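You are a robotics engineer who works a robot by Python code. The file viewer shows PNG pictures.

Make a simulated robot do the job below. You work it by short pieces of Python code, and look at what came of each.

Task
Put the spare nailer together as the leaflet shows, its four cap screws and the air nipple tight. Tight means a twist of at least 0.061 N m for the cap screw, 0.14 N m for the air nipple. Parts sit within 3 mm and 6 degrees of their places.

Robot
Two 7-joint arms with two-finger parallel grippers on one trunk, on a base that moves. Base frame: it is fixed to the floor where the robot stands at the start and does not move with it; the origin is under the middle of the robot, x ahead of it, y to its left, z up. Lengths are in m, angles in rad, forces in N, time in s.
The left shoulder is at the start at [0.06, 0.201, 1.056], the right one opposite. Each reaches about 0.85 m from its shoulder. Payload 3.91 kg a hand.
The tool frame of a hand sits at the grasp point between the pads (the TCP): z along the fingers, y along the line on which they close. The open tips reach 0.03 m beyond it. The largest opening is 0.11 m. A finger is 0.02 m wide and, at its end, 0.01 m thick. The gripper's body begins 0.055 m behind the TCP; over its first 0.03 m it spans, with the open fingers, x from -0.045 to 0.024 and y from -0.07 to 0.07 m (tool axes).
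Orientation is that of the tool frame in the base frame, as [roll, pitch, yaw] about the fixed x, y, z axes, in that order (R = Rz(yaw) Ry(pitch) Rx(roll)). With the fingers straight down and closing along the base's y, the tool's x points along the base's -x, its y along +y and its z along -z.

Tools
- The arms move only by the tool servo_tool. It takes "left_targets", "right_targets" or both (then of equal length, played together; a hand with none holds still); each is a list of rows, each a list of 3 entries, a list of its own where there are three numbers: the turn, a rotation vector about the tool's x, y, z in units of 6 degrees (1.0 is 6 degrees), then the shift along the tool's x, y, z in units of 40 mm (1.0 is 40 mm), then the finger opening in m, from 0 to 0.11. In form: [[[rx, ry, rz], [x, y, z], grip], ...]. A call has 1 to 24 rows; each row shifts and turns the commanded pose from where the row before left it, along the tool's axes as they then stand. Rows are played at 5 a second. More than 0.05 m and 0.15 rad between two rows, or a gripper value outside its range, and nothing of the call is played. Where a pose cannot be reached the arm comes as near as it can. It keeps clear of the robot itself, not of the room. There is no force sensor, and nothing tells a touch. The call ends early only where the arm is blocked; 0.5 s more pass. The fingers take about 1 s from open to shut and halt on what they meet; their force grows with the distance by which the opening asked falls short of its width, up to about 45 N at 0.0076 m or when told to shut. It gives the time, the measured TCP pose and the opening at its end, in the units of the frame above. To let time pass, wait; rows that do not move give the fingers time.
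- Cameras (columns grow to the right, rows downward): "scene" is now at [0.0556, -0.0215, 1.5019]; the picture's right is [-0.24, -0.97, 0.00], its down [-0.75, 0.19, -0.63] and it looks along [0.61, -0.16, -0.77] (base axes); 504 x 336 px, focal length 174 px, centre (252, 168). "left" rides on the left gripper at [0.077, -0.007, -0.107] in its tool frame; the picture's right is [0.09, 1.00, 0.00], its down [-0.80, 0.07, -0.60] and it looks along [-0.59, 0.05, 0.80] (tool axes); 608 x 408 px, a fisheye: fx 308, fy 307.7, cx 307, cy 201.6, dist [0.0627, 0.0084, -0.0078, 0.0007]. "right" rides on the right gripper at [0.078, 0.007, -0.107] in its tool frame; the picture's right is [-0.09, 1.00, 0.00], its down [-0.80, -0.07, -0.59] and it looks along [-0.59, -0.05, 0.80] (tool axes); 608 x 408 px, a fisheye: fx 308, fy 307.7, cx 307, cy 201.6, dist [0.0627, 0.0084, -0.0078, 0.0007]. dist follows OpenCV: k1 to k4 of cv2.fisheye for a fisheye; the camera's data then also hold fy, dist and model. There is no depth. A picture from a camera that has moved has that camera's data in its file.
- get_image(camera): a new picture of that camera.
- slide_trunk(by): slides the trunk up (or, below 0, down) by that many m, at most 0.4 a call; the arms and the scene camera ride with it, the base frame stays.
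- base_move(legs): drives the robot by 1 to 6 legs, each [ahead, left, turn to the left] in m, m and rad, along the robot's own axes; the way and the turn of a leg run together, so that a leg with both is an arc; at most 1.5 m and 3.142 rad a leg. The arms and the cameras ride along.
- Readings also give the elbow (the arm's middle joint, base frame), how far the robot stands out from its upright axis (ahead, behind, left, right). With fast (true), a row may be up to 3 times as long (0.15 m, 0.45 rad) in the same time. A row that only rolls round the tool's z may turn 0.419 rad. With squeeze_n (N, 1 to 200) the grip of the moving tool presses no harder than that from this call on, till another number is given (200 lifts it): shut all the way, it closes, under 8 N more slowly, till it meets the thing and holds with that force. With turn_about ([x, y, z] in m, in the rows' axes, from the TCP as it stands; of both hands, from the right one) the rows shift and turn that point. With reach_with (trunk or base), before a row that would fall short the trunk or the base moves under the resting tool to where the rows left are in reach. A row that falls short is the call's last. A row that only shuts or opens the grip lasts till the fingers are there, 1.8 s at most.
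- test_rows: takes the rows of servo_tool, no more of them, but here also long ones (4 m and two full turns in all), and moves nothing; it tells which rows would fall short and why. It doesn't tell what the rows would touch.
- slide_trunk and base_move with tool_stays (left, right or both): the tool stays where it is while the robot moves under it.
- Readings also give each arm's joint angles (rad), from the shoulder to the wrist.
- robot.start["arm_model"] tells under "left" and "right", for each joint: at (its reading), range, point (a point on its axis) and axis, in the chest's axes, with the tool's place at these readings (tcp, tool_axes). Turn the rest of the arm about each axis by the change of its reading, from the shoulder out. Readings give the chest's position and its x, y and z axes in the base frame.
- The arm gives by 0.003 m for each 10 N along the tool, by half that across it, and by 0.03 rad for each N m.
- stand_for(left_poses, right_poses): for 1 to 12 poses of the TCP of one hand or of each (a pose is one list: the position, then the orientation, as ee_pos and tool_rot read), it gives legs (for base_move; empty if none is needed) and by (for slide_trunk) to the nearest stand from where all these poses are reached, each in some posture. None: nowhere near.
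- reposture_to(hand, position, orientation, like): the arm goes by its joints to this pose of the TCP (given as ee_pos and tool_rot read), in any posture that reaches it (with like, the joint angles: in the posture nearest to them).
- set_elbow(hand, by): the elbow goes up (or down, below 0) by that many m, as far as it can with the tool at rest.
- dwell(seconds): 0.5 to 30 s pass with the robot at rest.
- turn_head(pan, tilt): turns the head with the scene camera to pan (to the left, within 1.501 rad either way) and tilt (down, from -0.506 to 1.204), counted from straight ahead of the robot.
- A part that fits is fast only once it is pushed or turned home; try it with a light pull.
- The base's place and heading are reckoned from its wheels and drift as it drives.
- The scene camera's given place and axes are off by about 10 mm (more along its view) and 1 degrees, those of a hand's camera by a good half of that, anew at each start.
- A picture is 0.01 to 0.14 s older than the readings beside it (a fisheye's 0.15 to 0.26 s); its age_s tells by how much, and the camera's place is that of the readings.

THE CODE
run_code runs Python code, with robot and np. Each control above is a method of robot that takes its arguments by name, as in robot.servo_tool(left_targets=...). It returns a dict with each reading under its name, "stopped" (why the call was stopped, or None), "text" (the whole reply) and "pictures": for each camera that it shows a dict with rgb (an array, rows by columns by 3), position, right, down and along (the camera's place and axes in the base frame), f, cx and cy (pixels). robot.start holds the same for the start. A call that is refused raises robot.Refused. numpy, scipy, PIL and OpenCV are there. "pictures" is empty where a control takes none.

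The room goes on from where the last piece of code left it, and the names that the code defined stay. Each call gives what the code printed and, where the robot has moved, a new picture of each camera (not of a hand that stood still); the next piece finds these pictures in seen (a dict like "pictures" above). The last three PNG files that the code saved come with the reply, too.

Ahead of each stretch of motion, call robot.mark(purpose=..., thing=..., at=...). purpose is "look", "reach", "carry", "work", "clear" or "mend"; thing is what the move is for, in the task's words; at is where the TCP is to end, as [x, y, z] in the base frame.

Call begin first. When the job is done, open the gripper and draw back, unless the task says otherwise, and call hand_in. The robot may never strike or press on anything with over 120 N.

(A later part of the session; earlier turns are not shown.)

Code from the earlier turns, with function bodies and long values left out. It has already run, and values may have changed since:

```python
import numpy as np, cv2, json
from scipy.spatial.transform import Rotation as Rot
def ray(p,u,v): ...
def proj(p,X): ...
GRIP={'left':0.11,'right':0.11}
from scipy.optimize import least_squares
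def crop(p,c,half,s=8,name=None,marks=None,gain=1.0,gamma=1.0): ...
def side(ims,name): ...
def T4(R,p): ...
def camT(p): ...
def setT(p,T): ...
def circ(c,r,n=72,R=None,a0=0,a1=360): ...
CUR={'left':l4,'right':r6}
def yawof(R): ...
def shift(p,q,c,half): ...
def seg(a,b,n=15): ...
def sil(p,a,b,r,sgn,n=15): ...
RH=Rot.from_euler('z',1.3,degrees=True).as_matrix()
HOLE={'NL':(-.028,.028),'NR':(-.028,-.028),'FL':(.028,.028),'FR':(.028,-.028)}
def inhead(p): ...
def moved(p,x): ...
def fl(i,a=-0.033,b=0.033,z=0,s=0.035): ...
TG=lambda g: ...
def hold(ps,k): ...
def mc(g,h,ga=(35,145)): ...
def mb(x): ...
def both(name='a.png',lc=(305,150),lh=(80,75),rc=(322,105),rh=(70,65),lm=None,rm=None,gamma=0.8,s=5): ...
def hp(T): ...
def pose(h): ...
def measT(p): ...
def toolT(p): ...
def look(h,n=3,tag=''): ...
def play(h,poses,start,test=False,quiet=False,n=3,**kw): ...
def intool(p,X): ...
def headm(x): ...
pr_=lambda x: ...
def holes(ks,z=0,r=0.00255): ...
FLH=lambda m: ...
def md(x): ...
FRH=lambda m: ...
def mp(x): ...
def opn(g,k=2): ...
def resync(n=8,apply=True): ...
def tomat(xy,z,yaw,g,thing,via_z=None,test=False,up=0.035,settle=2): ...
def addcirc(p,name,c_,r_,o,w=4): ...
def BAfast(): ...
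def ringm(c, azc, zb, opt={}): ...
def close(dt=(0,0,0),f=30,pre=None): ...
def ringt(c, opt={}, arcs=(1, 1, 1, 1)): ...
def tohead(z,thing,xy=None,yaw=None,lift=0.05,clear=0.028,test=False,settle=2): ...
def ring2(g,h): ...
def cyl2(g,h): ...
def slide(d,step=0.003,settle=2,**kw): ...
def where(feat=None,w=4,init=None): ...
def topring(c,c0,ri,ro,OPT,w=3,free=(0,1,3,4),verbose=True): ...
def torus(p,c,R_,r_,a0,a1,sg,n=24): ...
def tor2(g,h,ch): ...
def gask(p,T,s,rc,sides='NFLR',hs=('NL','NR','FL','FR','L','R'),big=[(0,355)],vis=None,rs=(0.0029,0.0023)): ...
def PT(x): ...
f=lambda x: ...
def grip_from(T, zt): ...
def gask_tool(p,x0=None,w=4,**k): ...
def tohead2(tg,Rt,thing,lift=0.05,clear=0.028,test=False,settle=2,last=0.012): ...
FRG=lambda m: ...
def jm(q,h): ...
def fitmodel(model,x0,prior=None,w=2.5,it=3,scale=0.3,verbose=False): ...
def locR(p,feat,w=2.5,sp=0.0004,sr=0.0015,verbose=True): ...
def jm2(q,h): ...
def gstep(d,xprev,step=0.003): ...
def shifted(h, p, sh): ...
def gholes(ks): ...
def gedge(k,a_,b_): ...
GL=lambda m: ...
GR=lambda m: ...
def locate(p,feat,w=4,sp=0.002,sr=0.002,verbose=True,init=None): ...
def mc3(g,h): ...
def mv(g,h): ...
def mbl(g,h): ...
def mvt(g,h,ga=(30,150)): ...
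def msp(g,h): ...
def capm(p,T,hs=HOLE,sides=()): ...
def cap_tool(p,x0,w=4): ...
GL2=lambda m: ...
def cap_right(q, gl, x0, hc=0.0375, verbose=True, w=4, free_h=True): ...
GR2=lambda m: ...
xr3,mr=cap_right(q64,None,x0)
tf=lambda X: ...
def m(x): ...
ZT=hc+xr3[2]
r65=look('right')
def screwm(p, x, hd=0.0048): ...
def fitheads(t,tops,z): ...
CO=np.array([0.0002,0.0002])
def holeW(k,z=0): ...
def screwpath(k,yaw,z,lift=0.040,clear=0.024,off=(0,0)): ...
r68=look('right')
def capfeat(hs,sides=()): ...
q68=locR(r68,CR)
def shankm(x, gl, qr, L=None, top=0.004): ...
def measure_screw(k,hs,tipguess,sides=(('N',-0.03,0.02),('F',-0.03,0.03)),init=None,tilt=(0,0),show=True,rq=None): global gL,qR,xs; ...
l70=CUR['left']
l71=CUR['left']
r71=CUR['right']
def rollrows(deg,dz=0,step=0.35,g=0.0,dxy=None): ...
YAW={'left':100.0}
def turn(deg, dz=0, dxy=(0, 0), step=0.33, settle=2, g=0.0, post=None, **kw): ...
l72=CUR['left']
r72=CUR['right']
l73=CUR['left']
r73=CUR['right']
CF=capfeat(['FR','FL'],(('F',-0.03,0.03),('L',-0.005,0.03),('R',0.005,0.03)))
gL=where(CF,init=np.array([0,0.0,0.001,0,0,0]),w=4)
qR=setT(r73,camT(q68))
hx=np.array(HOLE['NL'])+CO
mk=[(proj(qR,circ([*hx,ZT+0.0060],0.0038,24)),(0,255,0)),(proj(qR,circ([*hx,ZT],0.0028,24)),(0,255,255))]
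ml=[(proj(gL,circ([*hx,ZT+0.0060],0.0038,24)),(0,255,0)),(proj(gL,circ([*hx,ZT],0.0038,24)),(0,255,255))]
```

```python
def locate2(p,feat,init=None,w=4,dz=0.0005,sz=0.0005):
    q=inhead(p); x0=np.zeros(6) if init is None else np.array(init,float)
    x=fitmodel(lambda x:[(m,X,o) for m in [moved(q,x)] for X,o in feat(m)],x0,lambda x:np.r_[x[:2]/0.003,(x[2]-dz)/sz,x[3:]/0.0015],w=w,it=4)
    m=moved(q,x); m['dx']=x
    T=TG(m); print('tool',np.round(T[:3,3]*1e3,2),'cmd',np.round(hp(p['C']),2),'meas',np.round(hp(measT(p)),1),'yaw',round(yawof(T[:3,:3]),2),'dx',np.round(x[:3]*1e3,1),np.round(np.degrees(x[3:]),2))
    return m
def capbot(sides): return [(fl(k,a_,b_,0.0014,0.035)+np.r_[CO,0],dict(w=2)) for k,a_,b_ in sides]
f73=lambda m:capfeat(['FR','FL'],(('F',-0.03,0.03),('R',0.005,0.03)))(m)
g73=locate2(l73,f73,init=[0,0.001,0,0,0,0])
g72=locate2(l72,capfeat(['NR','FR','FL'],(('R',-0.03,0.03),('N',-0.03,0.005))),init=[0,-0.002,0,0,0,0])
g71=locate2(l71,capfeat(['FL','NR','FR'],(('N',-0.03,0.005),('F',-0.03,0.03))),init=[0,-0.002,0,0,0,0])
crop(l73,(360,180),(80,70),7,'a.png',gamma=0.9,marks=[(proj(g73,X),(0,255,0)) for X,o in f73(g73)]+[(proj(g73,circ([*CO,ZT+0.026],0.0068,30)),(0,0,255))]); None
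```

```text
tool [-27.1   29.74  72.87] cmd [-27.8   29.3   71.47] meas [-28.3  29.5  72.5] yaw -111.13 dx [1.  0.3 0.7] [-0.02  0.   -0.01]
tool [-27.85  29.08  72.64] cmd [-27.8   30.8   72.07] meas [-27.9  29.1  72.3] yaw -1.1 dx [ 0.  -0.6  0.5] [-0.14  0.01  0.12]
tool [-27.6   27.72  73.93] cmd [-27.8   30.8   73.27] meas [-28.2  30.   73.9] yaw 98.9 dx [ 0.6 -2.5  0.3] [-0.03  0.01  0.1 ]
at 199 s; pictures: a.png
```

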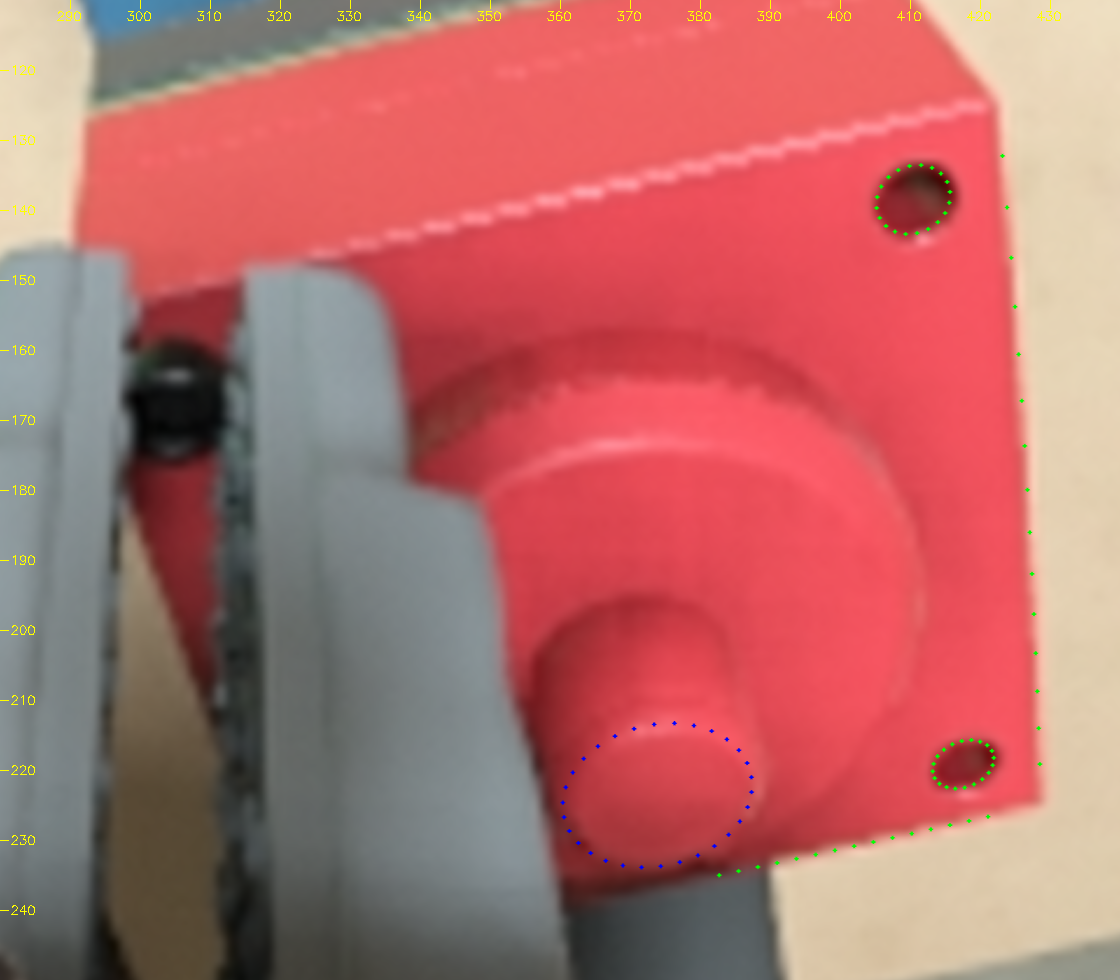

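```python
print(robot.test_rows(left_targets=rollrows(114))['text'])
r=turn(113.7,dz=-0.0002,dxy=(-0.0003,-0.002))
l74=CUR['left']; r74=CUR['right']
f74=capfeat(['FL','NR'],(('L',-0.005,0.03),('N',-0.03,0.005)))
g74=locate2(l74,f74,init=[0,0.001,0,0,0,0])
side([crop(l74,(305,110),(100,90),5,gamma=0.7,marks=[(proj(g74,X),(0,255,0)) for X,o in f74(g74)]),crop(l74,(305,165),22,10,gamma=0.45),crop(r74,(262,78),(28,22),10,gamma=0.5)],'a.png')
```

```text
every row is in reach
t=201.5 left [ 0.5772 -0.4167  1.0354] gap 0.0068 err mm [0.1 1.4 1.4] deg [ 0.55 -0.03  0.2 ] q [-0.164, 0.599, 0.499, 1.597, -0.588, 1.292, -2.653] 
tool [-26.94  28.01  72.36] cmd [-28.1   27.3   71.27] meas [-28.   28.7  72.6] yaw 135.08 dx [ 1.1 -0.2  0.2] [ 0.    0.02 -0.05]
at 201 s; pictures: scene, left
```

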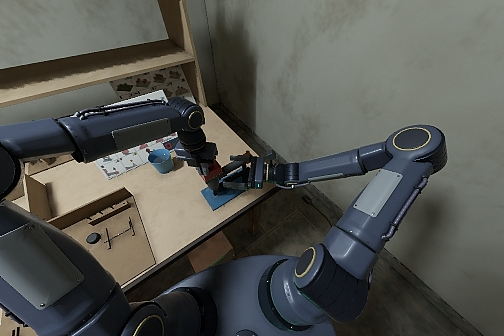

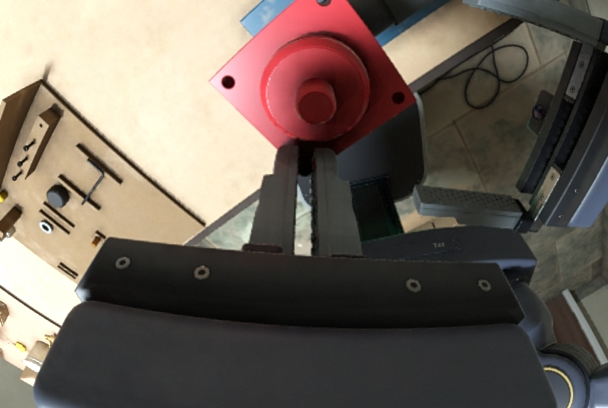

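View /workdir/runs/start0/a.png

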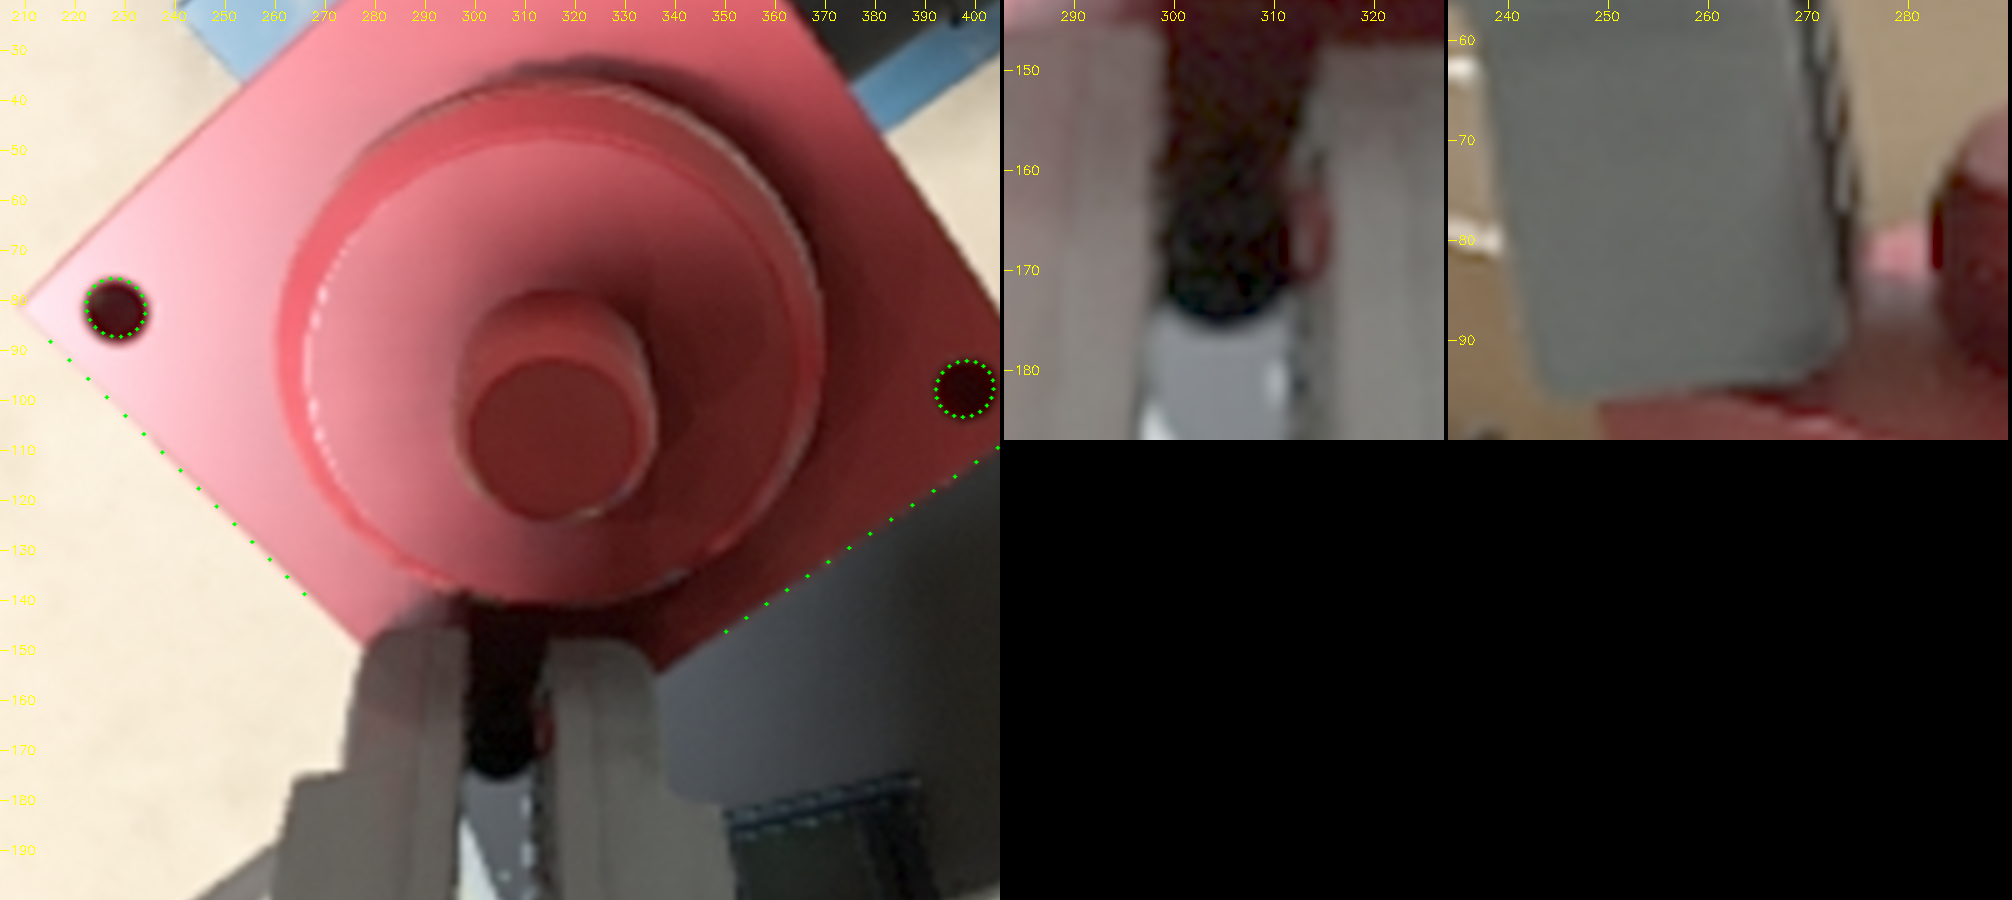

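```python
def unwind(deg,up=0.0145,g=0.015,dxy=(0,0),down_=0.0,test=False,step=0.40,settle=2):
    p,R=pose('left'); ps=[(p,R,g),(p,R,g)]; p1=p+RH@np.r_[dxy,up]
    ps+=[(p+[0,0,up*0.5],R,g),(p1,R,g)]
    n=int(np.ceil(abs(np.radians(deg))/step-1e-9))+1; w=np.ones(n); w[0]=w[-1]=0.5
    for f in np.cumsum(w)/w.sum(): ps.append((p1,R@Rot.from_euler('z',-deg*f,degrees=True).as_matrix(),g))
    if down_: 
        R1=ps[-1][1]; ps+=[(p1-[0,0,down_*f],R1,g) for f in (0.25,0.7,1.0)]
    if test: return play('left',ps,(p,R),test=True)
    YAW['left']+=deg
    r=play('left',hold(ps,settle),(p,R)); look('right'); return r
unwind(360,test=True); unwind(345,test=True)
```

```text
21 every row is in reach
21 every row is in reach
at 201 s; pictures: scene
```

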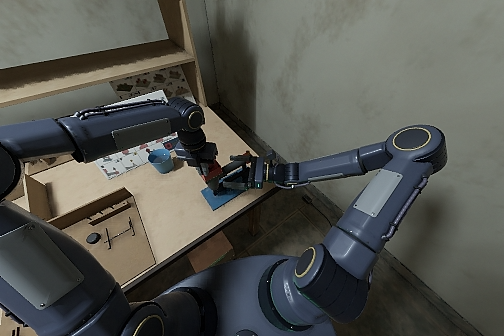

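```python
robot.mark(purpose='reach',thing='cap screw',at=[float(v) for v in holeW('NL',0.032)])
r=unwind(360,dxy=(0,0.004))
l75=CUR['left']; r75=CUR['right']
f75=capfeat(['FL','NR'],(('L',-0.005,0.03),('N',-0.03,0.005)))
g75=locate2(l75,f75,init=[0,-0.003,0,0,0,0])
qR=setT(r75,camT(q68))
mk=[(proj(qR,circ([*hx,ZT+0.0060],0.0038,24)),(0,255,0)),(proj(qR,circ([*hx,ZT],0.0028,24)),(0,255,255))]
side([crop(l75,(305,110),(100,90),4,gamma=0.7,marks=[(proj(g75,X),(0,255,0)) for X,o in f75(g75)]),crop(r75,(260,80),(20,22),16,gamma=0.6,marks=mk)],'a.png')
```

```text
t=206.6 left [ 0.5782 -0.4149  1.049 ] gap 0.0146 err mm [ 1.2 -0.8  0.5] deg [-0.13  0.46  0.4 ] q [-1.121, 0.712, -0.935, 1.581, 0.241, 1.211, 2.962] 
tool [-26.68  28.6   86.39] cmd [-28.1   31.3   85.77] meas [-26.9  30.4  86.3] yaw 135.03 dx [ 0.6 -2.3  0.3] [-0.04  0.05 -0.21]
at 207 s; pictures: scene, left, a.png
```

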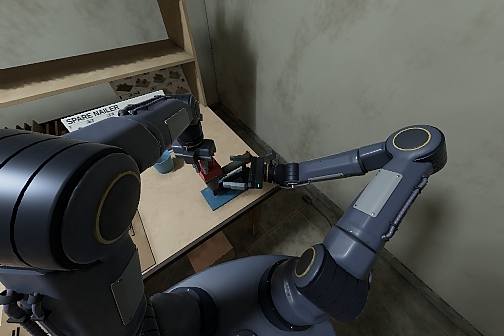

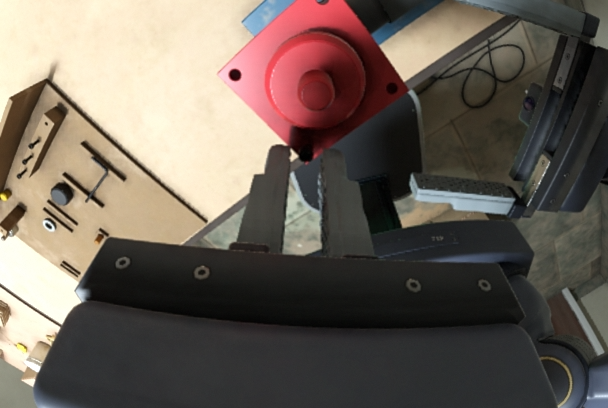

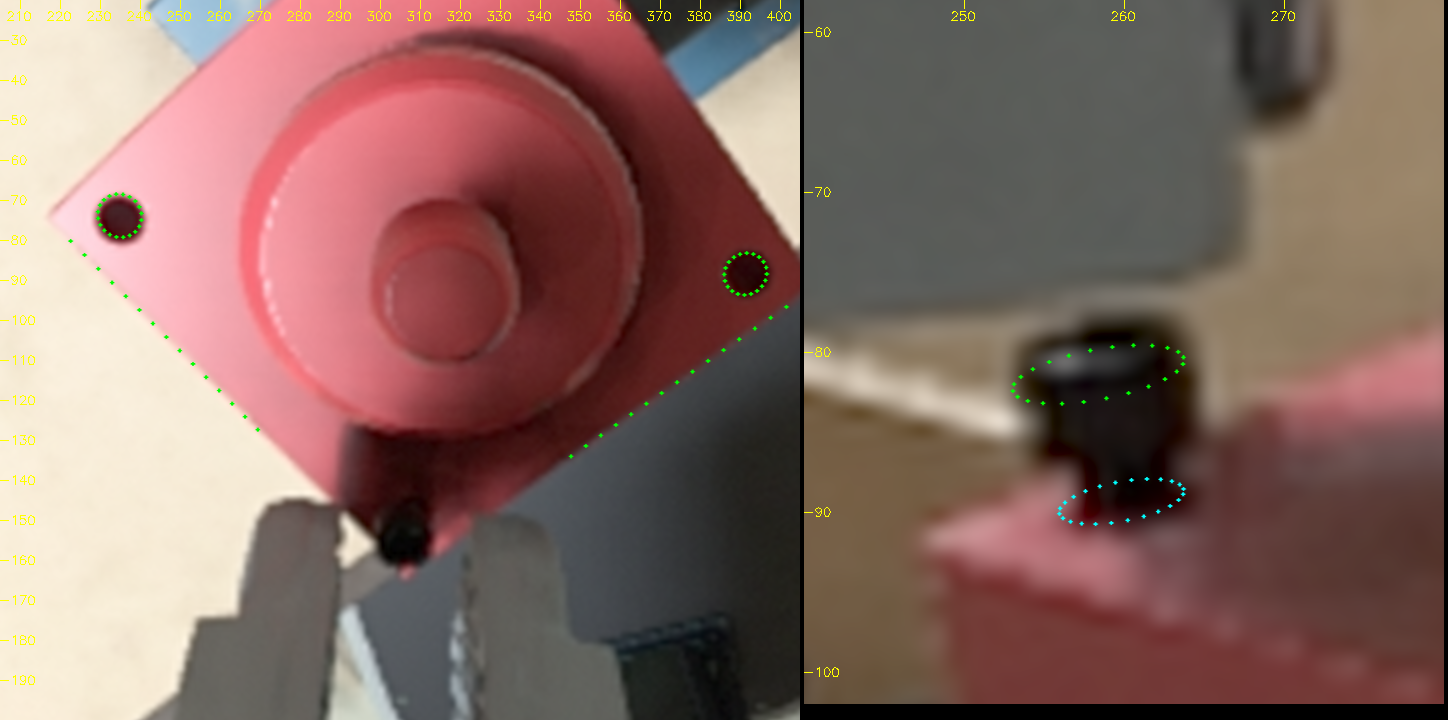

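```python
for rows in ([[[0,0,3.5],[0.005,0,0],0.015]],[[[0,0,3.5],[0,0,0.003],0.015]]):
    try: print(robot.test_rows(left_targets=rows)['text'])
    except Exception as e: print('ERR',e)
def headz(p,k,z0=0.006,show=None,q=None):
    q=setT(p,camT(q or q68)); hx=np.array(HOLE[k])+CO
    v=q['position'][:2]-hx; a=np.degrees(np.arctan2(v[1],v[0]))
    def m(x):
        c=np.r_[hx+x[1]*np.array([-np.sin(np.radians(a)),np.cos(np.radians(a))]),ZT+x[0]]
        return [(q,circ(c,0.0038,12,a0=a+115,a1=a+245),dict(ctr=c-[0,0,0.002],sign=1))]+[(q,sil(q,c-[0,0,0.0008],c-[0,0,0.0035],0.0039,s_,5),dict(ctr=c-[0,0,0.002],sign=1)) for s_ in (1,-1)]
    x=fitmodel(m,[z0,0],w=2.5,it=3); print(k,'head top above cap %.2f mm, side %.2f'%(x[0]*1e3,x[1]*1e3))
    return x[0],[(proj(q,X),(0,255,0)) for _,X,o in m(x)]
z,mk=headz(r75,'NL',0.007)
crop(r75,(260,82),(14,14),24,'a.png',gamma=0.6,marks=mk); None
```

```text
every row is in reach
every row is in reach
NL head top above cap 7.39 mm, side 0.30
at 207 s; pictures: scene, a.png
```

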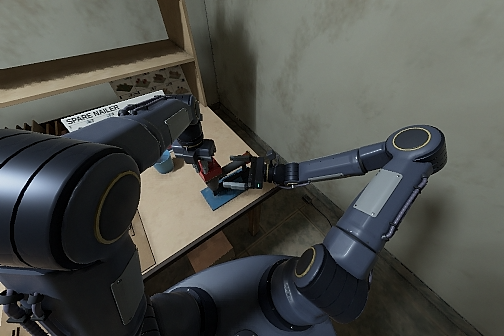

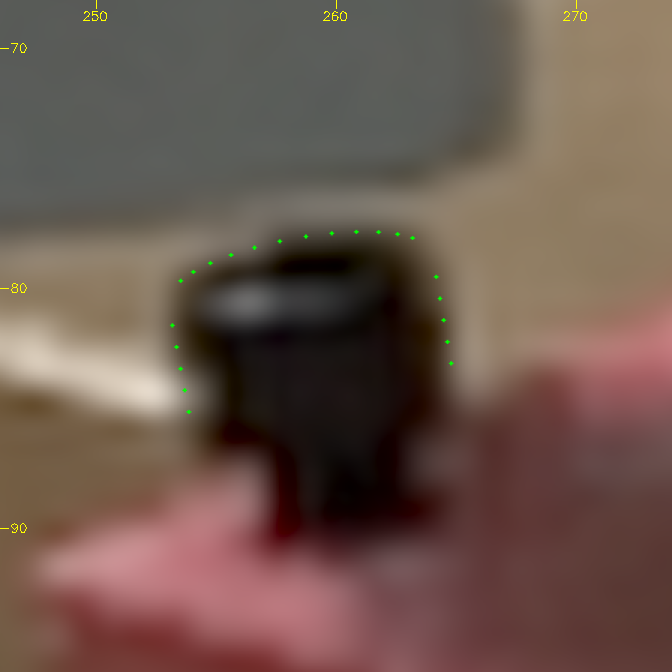

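```python
YK=np.array([-290,-224,-110,0,100,136,200.]); OX=np.array([-1.2,-1.2,-0.6,0,-0.3,-1.1,-1.1])*1e-3; OY=np.array([-1.2,-1.0,-0.5,1.5,2.7,2.7,2.7])*1e-3
def offs(y): return np.array([np.interp(y,YK,OX),np.interp(y,YK,OY)])
def safeplay(ps,st,**kw):
    try: return play('left',ps,st,**kw)
    except robot.Refused as e:
        print('refused:',str(e)[:200]); return play('left',ps,st,fast=True,**kw)
def stroke(deg,dz=0,dzs=0,step=0.33,settle=2,g=0.0,**kw):
    p,R=pose('left'); ps=[]; y0=YAW['left']; p1=p+[0,0,dz]
    if abs(dz)>1e-5: ps.append((p1,R,g))
    n=int(np.ceil(abs(np.radians(deg))/step-1e-9))+1; w=np.ones(n); w[0]=w[-1]=0.5
    for f in np.cumsum(w)/w.sum():
        ps.append((p1+RH@np.r_[offs(y0-deg*f)-offs(y0),dzs*f],R@Rot.from_euler('z',deg*f,degrees=True).as_matrix(),g))
    r=safeplay(hold(ps,settle),(p,R),**kw); YAW['left']-=deg; look('right'); return r
def regrip(d,f=35):
    p,R=pose('left'); g=GRIP['left']; d=RH@np.array(d)
    ps=[(p+d*[1,1,0.25],R,g),(p+d*[1,1,0.7],R,g),(p+d,R,g),(p+d,R,g),(p+d,R,0.0),(p+d,R,0.0)]
    return play('left',ps,(p,R),squeeze_n=f)
r=regrip((-0.0008,-0.0003,-0.0137))
l76=CUR['left']; g76=locate2(l76,f75,init=[0,-0.003,0,0,0,0])
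robot.mark(purpose='work',thing='cap screw',at=[float(v) for v in holeW('NL',0.032)])
r=stroke(360,dz=-0.0006,dzs=-0.0005)
l77=CUR['left']; g77=locate2(l77,f75,init=[0,0,0,0,0,0])
side([crop(l76,(305,165),22,10,gamma=0.45),crop(l77,(305,165),22,10,gamma=0.45),crop(CUR['right'],(262,78),(28,22),10,gamma=0.5)],'a.png')
```

```text
t=208.6 left [ 0.5773 -0.416   1.0353] gap 0.0066 err mm [ 1.1 -1.7  0.5] deg [-0.26  0.2   0.08] q [-1.159, 0.768, -1.014, 1.607, 0.325, 1.185, 2.89] 
tool [-27.    28.33  72.72] cmd [-28.9   31.    72.07] meas [-27.9  29.3  72.5] yaw 134.9 dx [ 1.2 -1.8  0.4] [-0.02  0.04 -0.14]
t=213.5 left [ 0.5777 -0.4171  1.0352] gap 0.0066 err mm [1.5 1.  1.5] deg [ 0.2  -0.1  -0.16] q [-0.232, 0.578, 0.396, 1.599, -0.534, 1.262, -2.7] 
tool [-26.07  27.43  72.35] cmd [-29.    27.3   70.97] meas [-27.5  28.2  72.5] yaw 134.79 dx [ 2.  -0.5  0.4] [-0.01  0.04 -0.11]
at 214 s; pictures: scene, left, a.png
```

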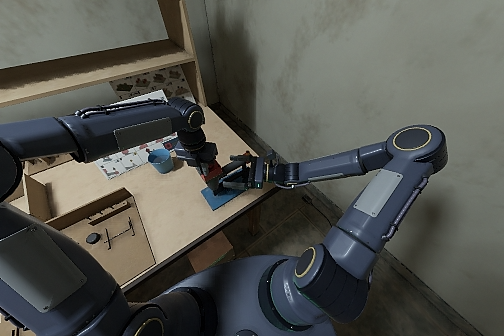

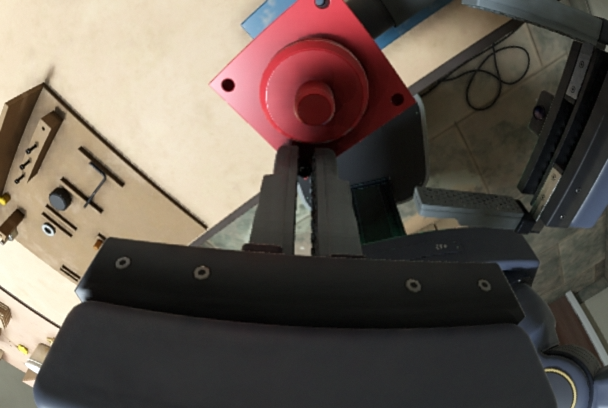

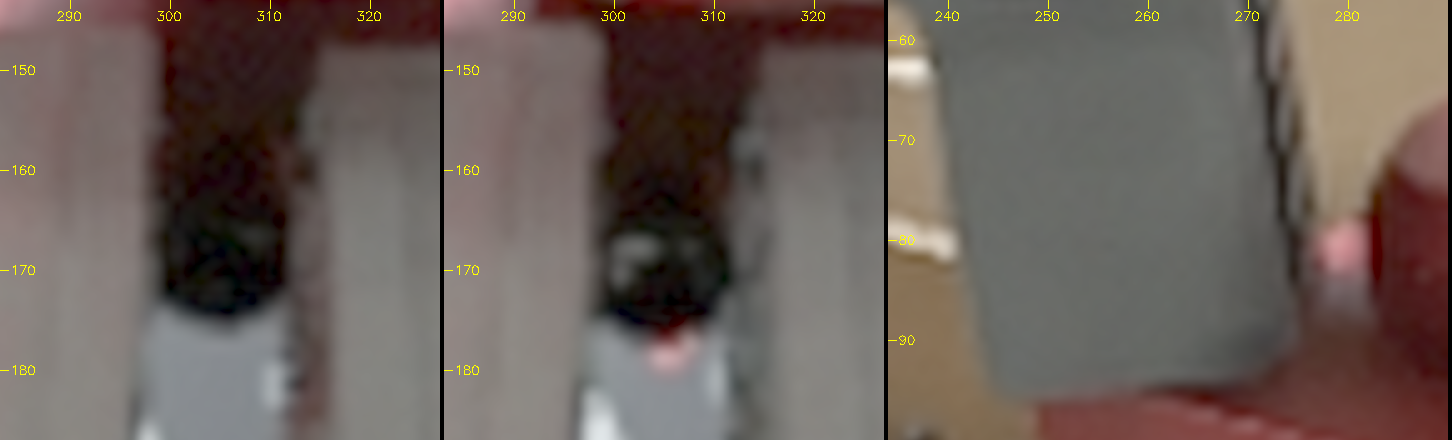

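```python
robot.mark(purpose='reach',thing='cap screw',at=[float(v) for v in holeW('NL',0.032)])
r=unwind(360,dxy=(-0.0003,0.0037),up=0.0148)
l78=CUR['left']; r78=CUR['right']
g78=locate2(l78,f75,init=[0,-0.003,0,0,0,0])
z,mk=headz(r78,'NL',0.0065)
side([crop(r75,(260,82),(14,14),24,gamma=0.6),crop(r78,(260,82),(14,14),24,gamma=0.6,marks=mk)],'a.png')
```

```text
t=218.7 left [ 0.5757 -0.4158  1.0495] gap 0.0147 err mm [-0.1 -1.4  1. ] deg [-0.14  0.33  0.46] q [-1.192, 0.777, -1.072, 1.585, 0.349, 1.236, 2.88] 
tool [-27.73  28.76  86.75] cmd [-29.3   31.    85.77] meas [-29.4  29.6  86.7] yaw 135.06 dx [ 1.5 -1.5  0.4] [-0.04  0.05 -0.22]
NL head top above cap 7.09 mm, side 0.10
at 219 s; pictures: scene, left, a.png
```

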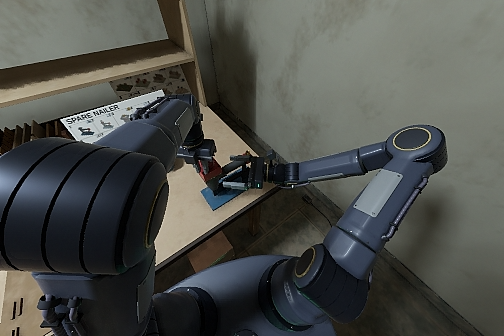

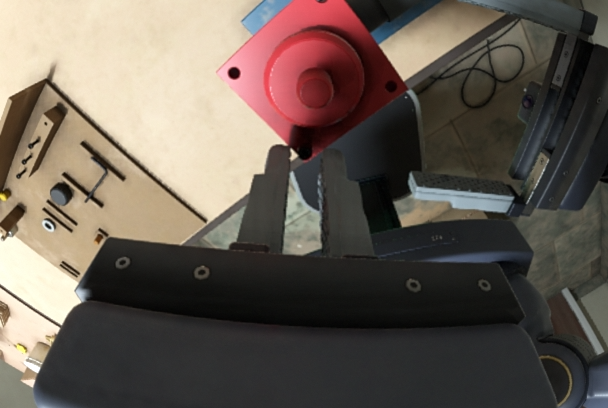

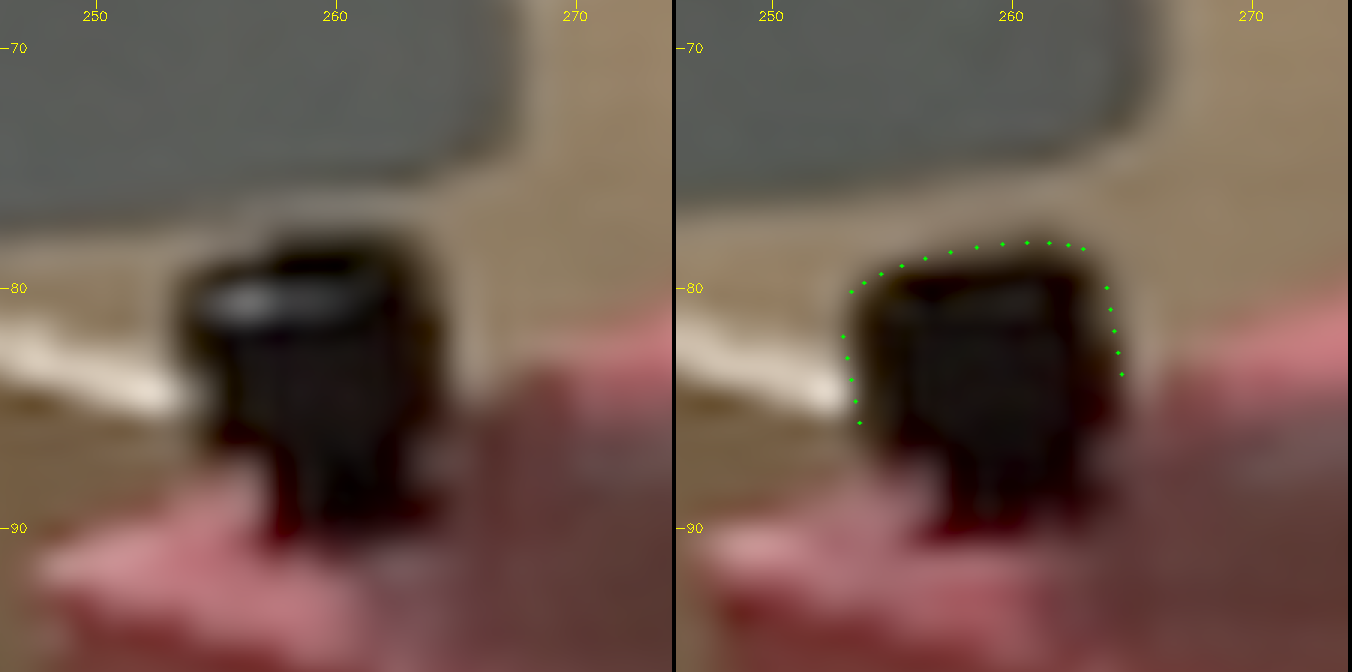

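```python
r78b=look('right',12); l78b=look('left',8)
print('background drift',shift(r68,r78b,(450,190),20),shift(r68,r78b,(480,110),25),shift(r75,r78b,(480,110),25))
def capR(p,x0=None,verbose=False):
    q=setT(p,camT(q68))
    def m(x):
        T=PT(x[:6]); s=0.03497; h=0.03797; tf=lambda X:np.array(X)@T[:3,:3].T+T[:3,3]
        return [(q,tf(fl('N',-0.033,0.033,0,s)),{}),(q,tf(fl('R',-0.033,0.033,0,s)),{}),(q,tf(seg([s,-s,0.002],[s,-s,0.034])),{}),(q,tf(seg([-s,s,0.002],[-s,s,0.034])),{}),
          (q,tf(fl('R',-0.033,0.033,h,s)),{}),(q,tf(fl('N',-0.033,0.022,h,s)),{}),(q,tf(circ([-0.028,-0.028,h],0.0028,20)),{}),(q,tf(circ([0.028,-0.028,h],0.0028,20)),{})]
    x0=xr3[:6].copy()
    x=fitmodel(m,x0,lambda x:np.r_[(x[:3]-x0[:3])/0.001,(x[3:6]-x0[3:6])/0.01],w=2.5,it=3,verbose=verbose)
    print('cap',np.round(x[:3]*1e3,2),np.round(np.degrees(x[3:]),2)); return x
for p_ in (r65,r68,r71,r72,r73,r74,r75,r78b): capR(p_)
z,mk=headz(r78b,'NL',0.0065)
side([crop(r68,(300,120),(65,70),6,gamma=0.6),crop(r78b,(300,120),(65,70),6,gamma=0.6)],'a.png')
side([crop(l75,(305,152),(16,16),20,gamma=0.4),crop(l78b,(305,152),(16,16),20,gamma=0.4)],'b.png')
```

```text
background drift [-0.0494 -0.1811] [-0.1802 -0.067 ] [-0.0689 -0.3675]
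cap [ 0.18 -0.67  1.2 ] [-0.36 -0.09 -0.24]
cap [0.83 0.5  1.19] [-0.2  -0.11 -0.32]
cap [0.73 0.23 1.27] [-0.08  0.03 -0.15]
cap [0.36 0.12 1.87] [0.69 0.04 0.02]
cap [ 0.84 -0.4   1.07] [-0.16 -0.03  0.27]
cap [ 0.65 -0.94  1.13] [-0.1   0.11  0.37]
cap [0.9  0.19 0.95] [0.03 0.03 0.42]
cap [0.33 0.19 1.69] [ 0.28 -0.    0.12]
NL head top above cap 7.08 mm, side 0.10
at 219 s; pictures: a.png, b.png
```

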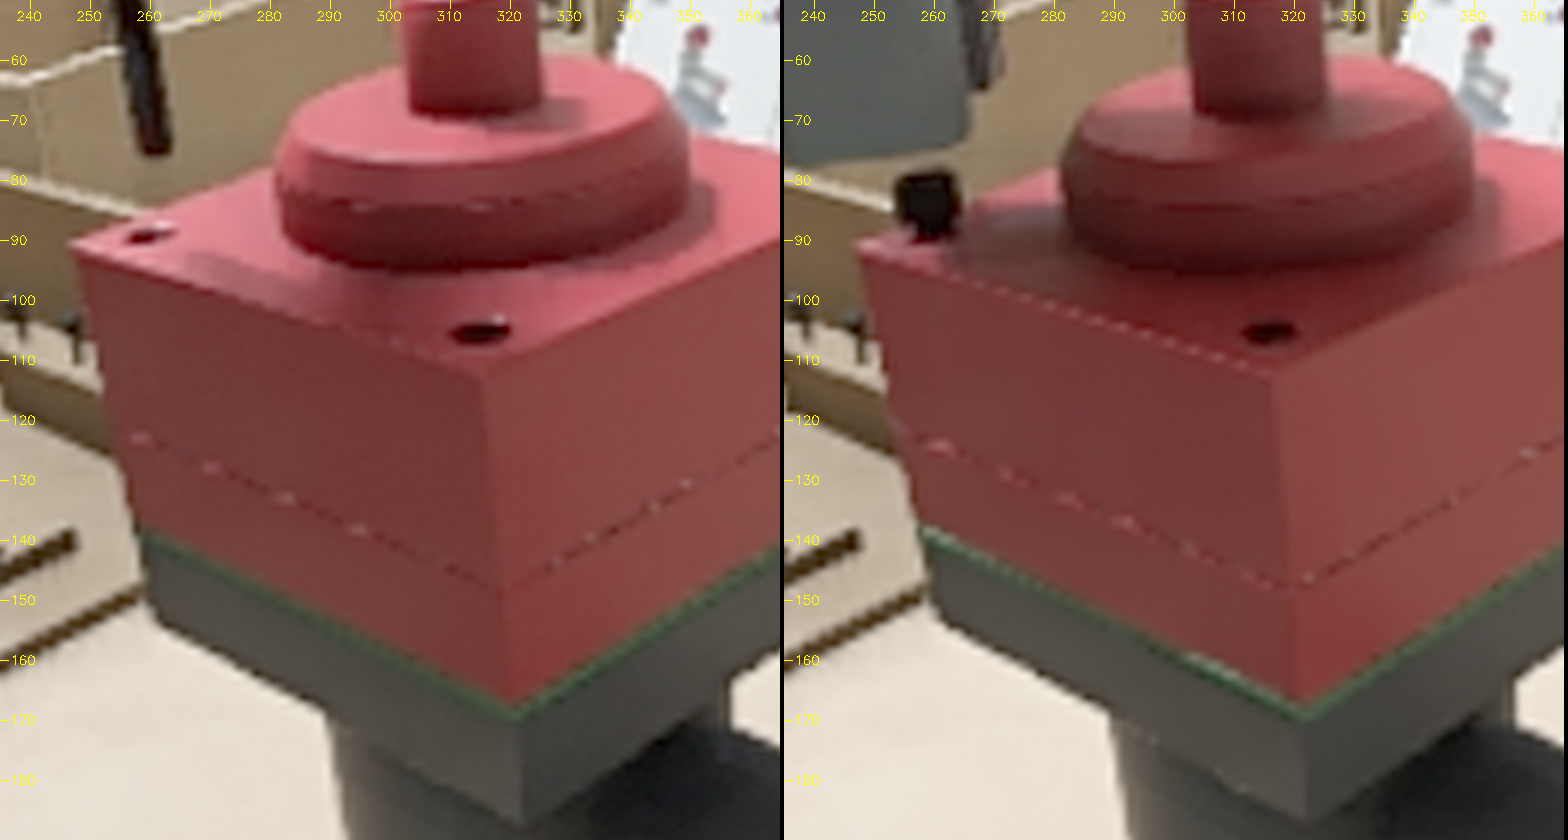

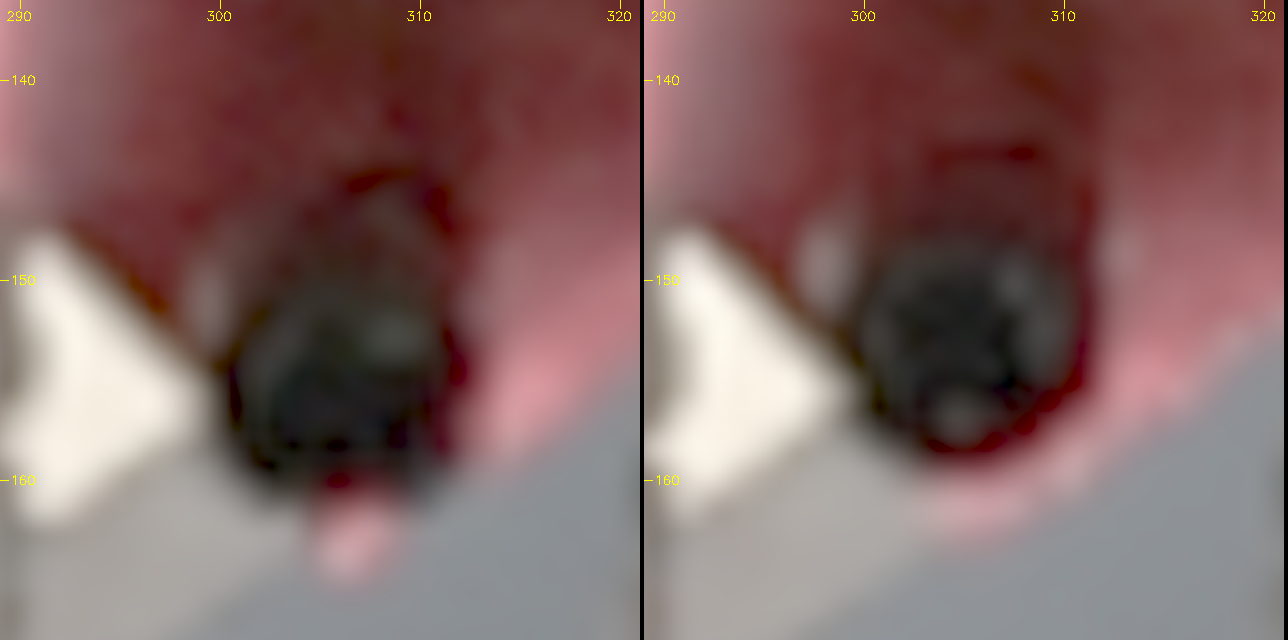

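```python
PATCH=[((400,40),22),((470,60),22),((450,125),20),((520,50),20),((225,150),16),((566,255),16),((300,195),14),((415,100),14),((75,110),22),((215,40),14),((560,90),20)]
def regR(p,ref,q0,verbose=True,patches=None):
    A=[];B=[]
    for c,h in patches or PATCH:
        try: d=shift(ref,p,c,h)
        except Exception: continue
        if np.linalg.norm(d)<2.5: A.append(c); B.append(np.array(c)+d)
    A=np.array(A,float);B=np.array(B); X=np.array([ray(q0,*a)[0]+0.5*ray(q0,*a)[1] for a in A]); q=setT(p,camT(q0))
    s=least_squares(lambda x:(proj(moved(q,np.r_[0,0,0,x]),X)-B).ravel(),np.zeros(3),loss='cauchy',f_scale=0.08,x_scale=1e-3)
    if verbose: print('  reg deg',np.round(np.degrees(s.x),3),'res',np.round(np.abs(s.fun).reshape(-1,2).max(1),2))
    return moved(q,np.r_[0,0,0,s.x])
for p_ in (r73,r75,r78b):
    q=regR(p_,r68,q68)
    if p_ is not r73: headz(p_,'NL',0.007,q=q)
```

```text
reg deg [-0.007 -0.002  0.027] res [0.01 0.02 0.03 0.06 0.09 0.32 0.07 0.02 0.14 0.07]
  reg deg [ 0.018 -0.059 -0.008] res [0.07 0.06 0.05 0.02 0.35 0.54 0.22 0.01 0.34 0.91 0.06]
NL head top above cap 7.58 mm, side 0.38
  reg deg [-0.008 -0.001 -0.022] res [0.04 0.02 0.01 0.02 0.09 0.46 0.08 0.02 0.18 1.44 0.01]
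NL head top above cap 7.06 mm, side 0.18
at 219 s; pictures: none, as the robot has not moved
```

```python
ZS={'NL':[7.58,7.06]}
def cycle(k,deg=360,feat=None,f=35,dxy=(0,0),zc=0.0721,dzs=-0.0008,back=True,show=True):
    # from the lifted, wound-up pose: come down, grip, turn, let go, lift, wind back
    p,R=pose('left'); z=hp(T4(R,p))[2]/1e3
    robot.mark(purpose='work',thing='cap screw',at=[float(v) for v in holeW(k,0.032)])
    r=regrip((dxy[0],dxy[1],zc-z),f); y0=YAW['left']
    r=stroke(deg,dzs=dzs,step=0.38); le=CUR['left']
    ge=locate2(le,feat) if feat else None
    if not back: return le
    d=offs(y0)-offs(y0-deg)
    r=unwind(deg,dxy=d,up=0.0138-dzs)
    if feat: locate2(CUR['left'],feat,init=[0,-0.002,0,0,0,0])
    q=regR(CUR['right'],r68,q68,verbose=False); z,mk=headz(CUR['right'],k,ZS[k][-1]/1e3-0.0005,q=q); ZS[k].append(round(z*1e3,2)); print(ZS[k])
    if show:
        c=proj(q,[*(np.array(HOLE[k])+CO),ZT+0.004])
        side([crop(CUR['right'],c,(14,14),20,gamma=0.6,marks=mk),crop(le,(305,165),16,16,gamma=0.45),crop(CUR['left'],(305,152),16,16,gamma=0.45)],'a.png')
    return le
le=cycle('NL',feat=f75,dxy=(0,-0.0003))
```

```text
t=220.8 left [ 0.5761 -0.4161  1.0349] gap 0.0069 err mm [ 0.2 -1.4  0. ] deg [0.04 0.15 0.54] q [-1.204, 0.826, -1.11, 1.607, 0.407, 1.213, 2.834] 
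t=224.9 left [ 0.5771 -0.4175  1.0358] gap 0.0069 err mm [1.3 0.9 1.7] deg [ 0.24 -0.04 -0.03] q [-0.264, 0.571, 0.353, 1.602, -0.511, 1.248, -2.714] 
tool [-26.15  27.59  72.43] cmd [-29.4  27.   71.3] meas [-28.1  27.9  73. ] yaw 134.93 dx [2.4 0.  0.1] [-0.01  0.01 -0.06]
t=230.2 left [ 0.5758 -0.415   1.0492] gap 0.0149 err mm [ 0.  -0.4  0.6] deg [-0.13  0.21  0.34] q [-1.199, 0.785, -1.086, 1.585, 0.36, 1.237, 2.868] 
tool [-27.21  28.9   86.97] cmd [-29.3  30.7  85.9] meas [-29.3  30.3  86.5] yaw 135.0 dx [ 2.  -1.7  0.7] [-0.03  0.05 -0.2 ]
NL head top above cap 6.23 mm, side 0.12
[7.58, 7.06, np.float64(6.23)]
at 230 s; pictures: scene, a.png
```

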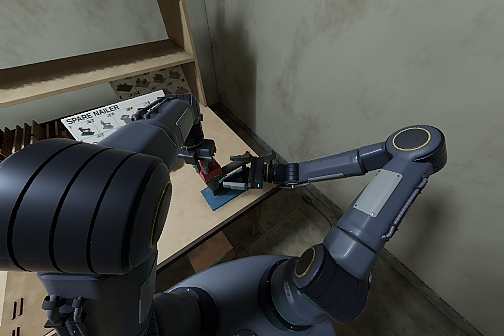

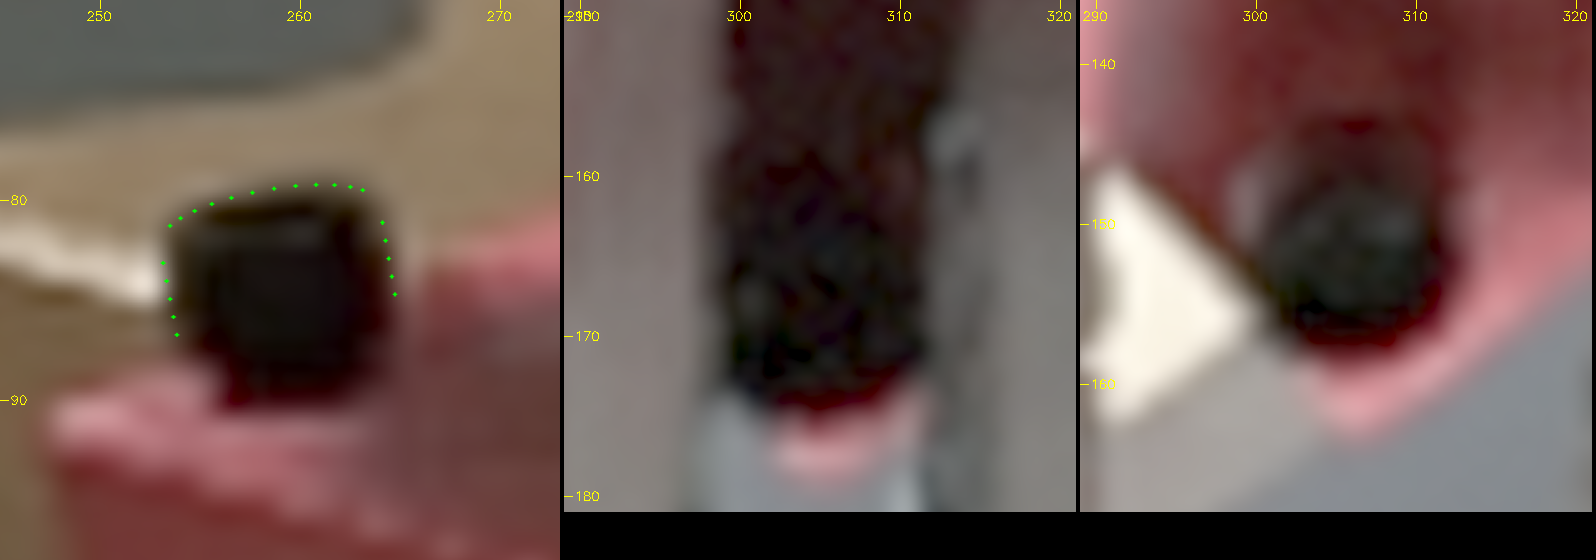

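```python
OX=np.array([-2.5,-2.5,-1.3,-0.4,-0.6,-1.4,-1.4])*1e-3; OY=np.array([-0.8,-0.7,-0.5,1.3,2.5,2.6,2.6])*1e-3
le=cycle('NL',feat=f75,dxy=(-0.0003,-0.0002))
```

```text
t=232.3 left [ 0.5771 -0.4166  1.0357] gap 0.0069 err mm [ 1.5 -1.7  0.9] deg [0.06 0.09 0.29] q [-1.189, 0.803, -1.072, 1.609, 0.372, 1.199, 2.859] 
t=236.4 left [ 0.5772 -0.4173  1.0365] gap 0.0069 err mm [2.7 0.9 2.5] deg [ 0.21 -0.19 -0.22] q [-0.265, 0.567, 0.349, 1.606, -0.51, 1.246, -2.717] 
tool [-26.52  27.74  72.6 ] cmd [-30.7  27.2  71.3] meas [-28.   28.   73.8] yaw 134.78 dx [ 2.5 -0.  -0.2] [-0.02  0.02 -0.08]
t=241.7 left [ 0.5754 -0.4153  1.051 ] gap 0.0147 err mm [-0.2 -0.4  2.3] deg [-0.13  0.26 -0.1 ] q [-1.194, 0.775, -1.07, 1.583, 0.347, 1.239, 2.871] 
tool [-27.83  28.67  87.83] cmd [-29.6  30.5  85.9] meas [-29.8  30.1  88.2] yaw 134.75 dx [ 1.8 -1.7  0.5] [-0.04  0.05 -0.19]
NL head top above cap 5.48 mm, side 0.20
[7.58, 7.06, np.float64(6.23), np.float64(5.48)]
at 242 s; pictures: scene, a.png
```

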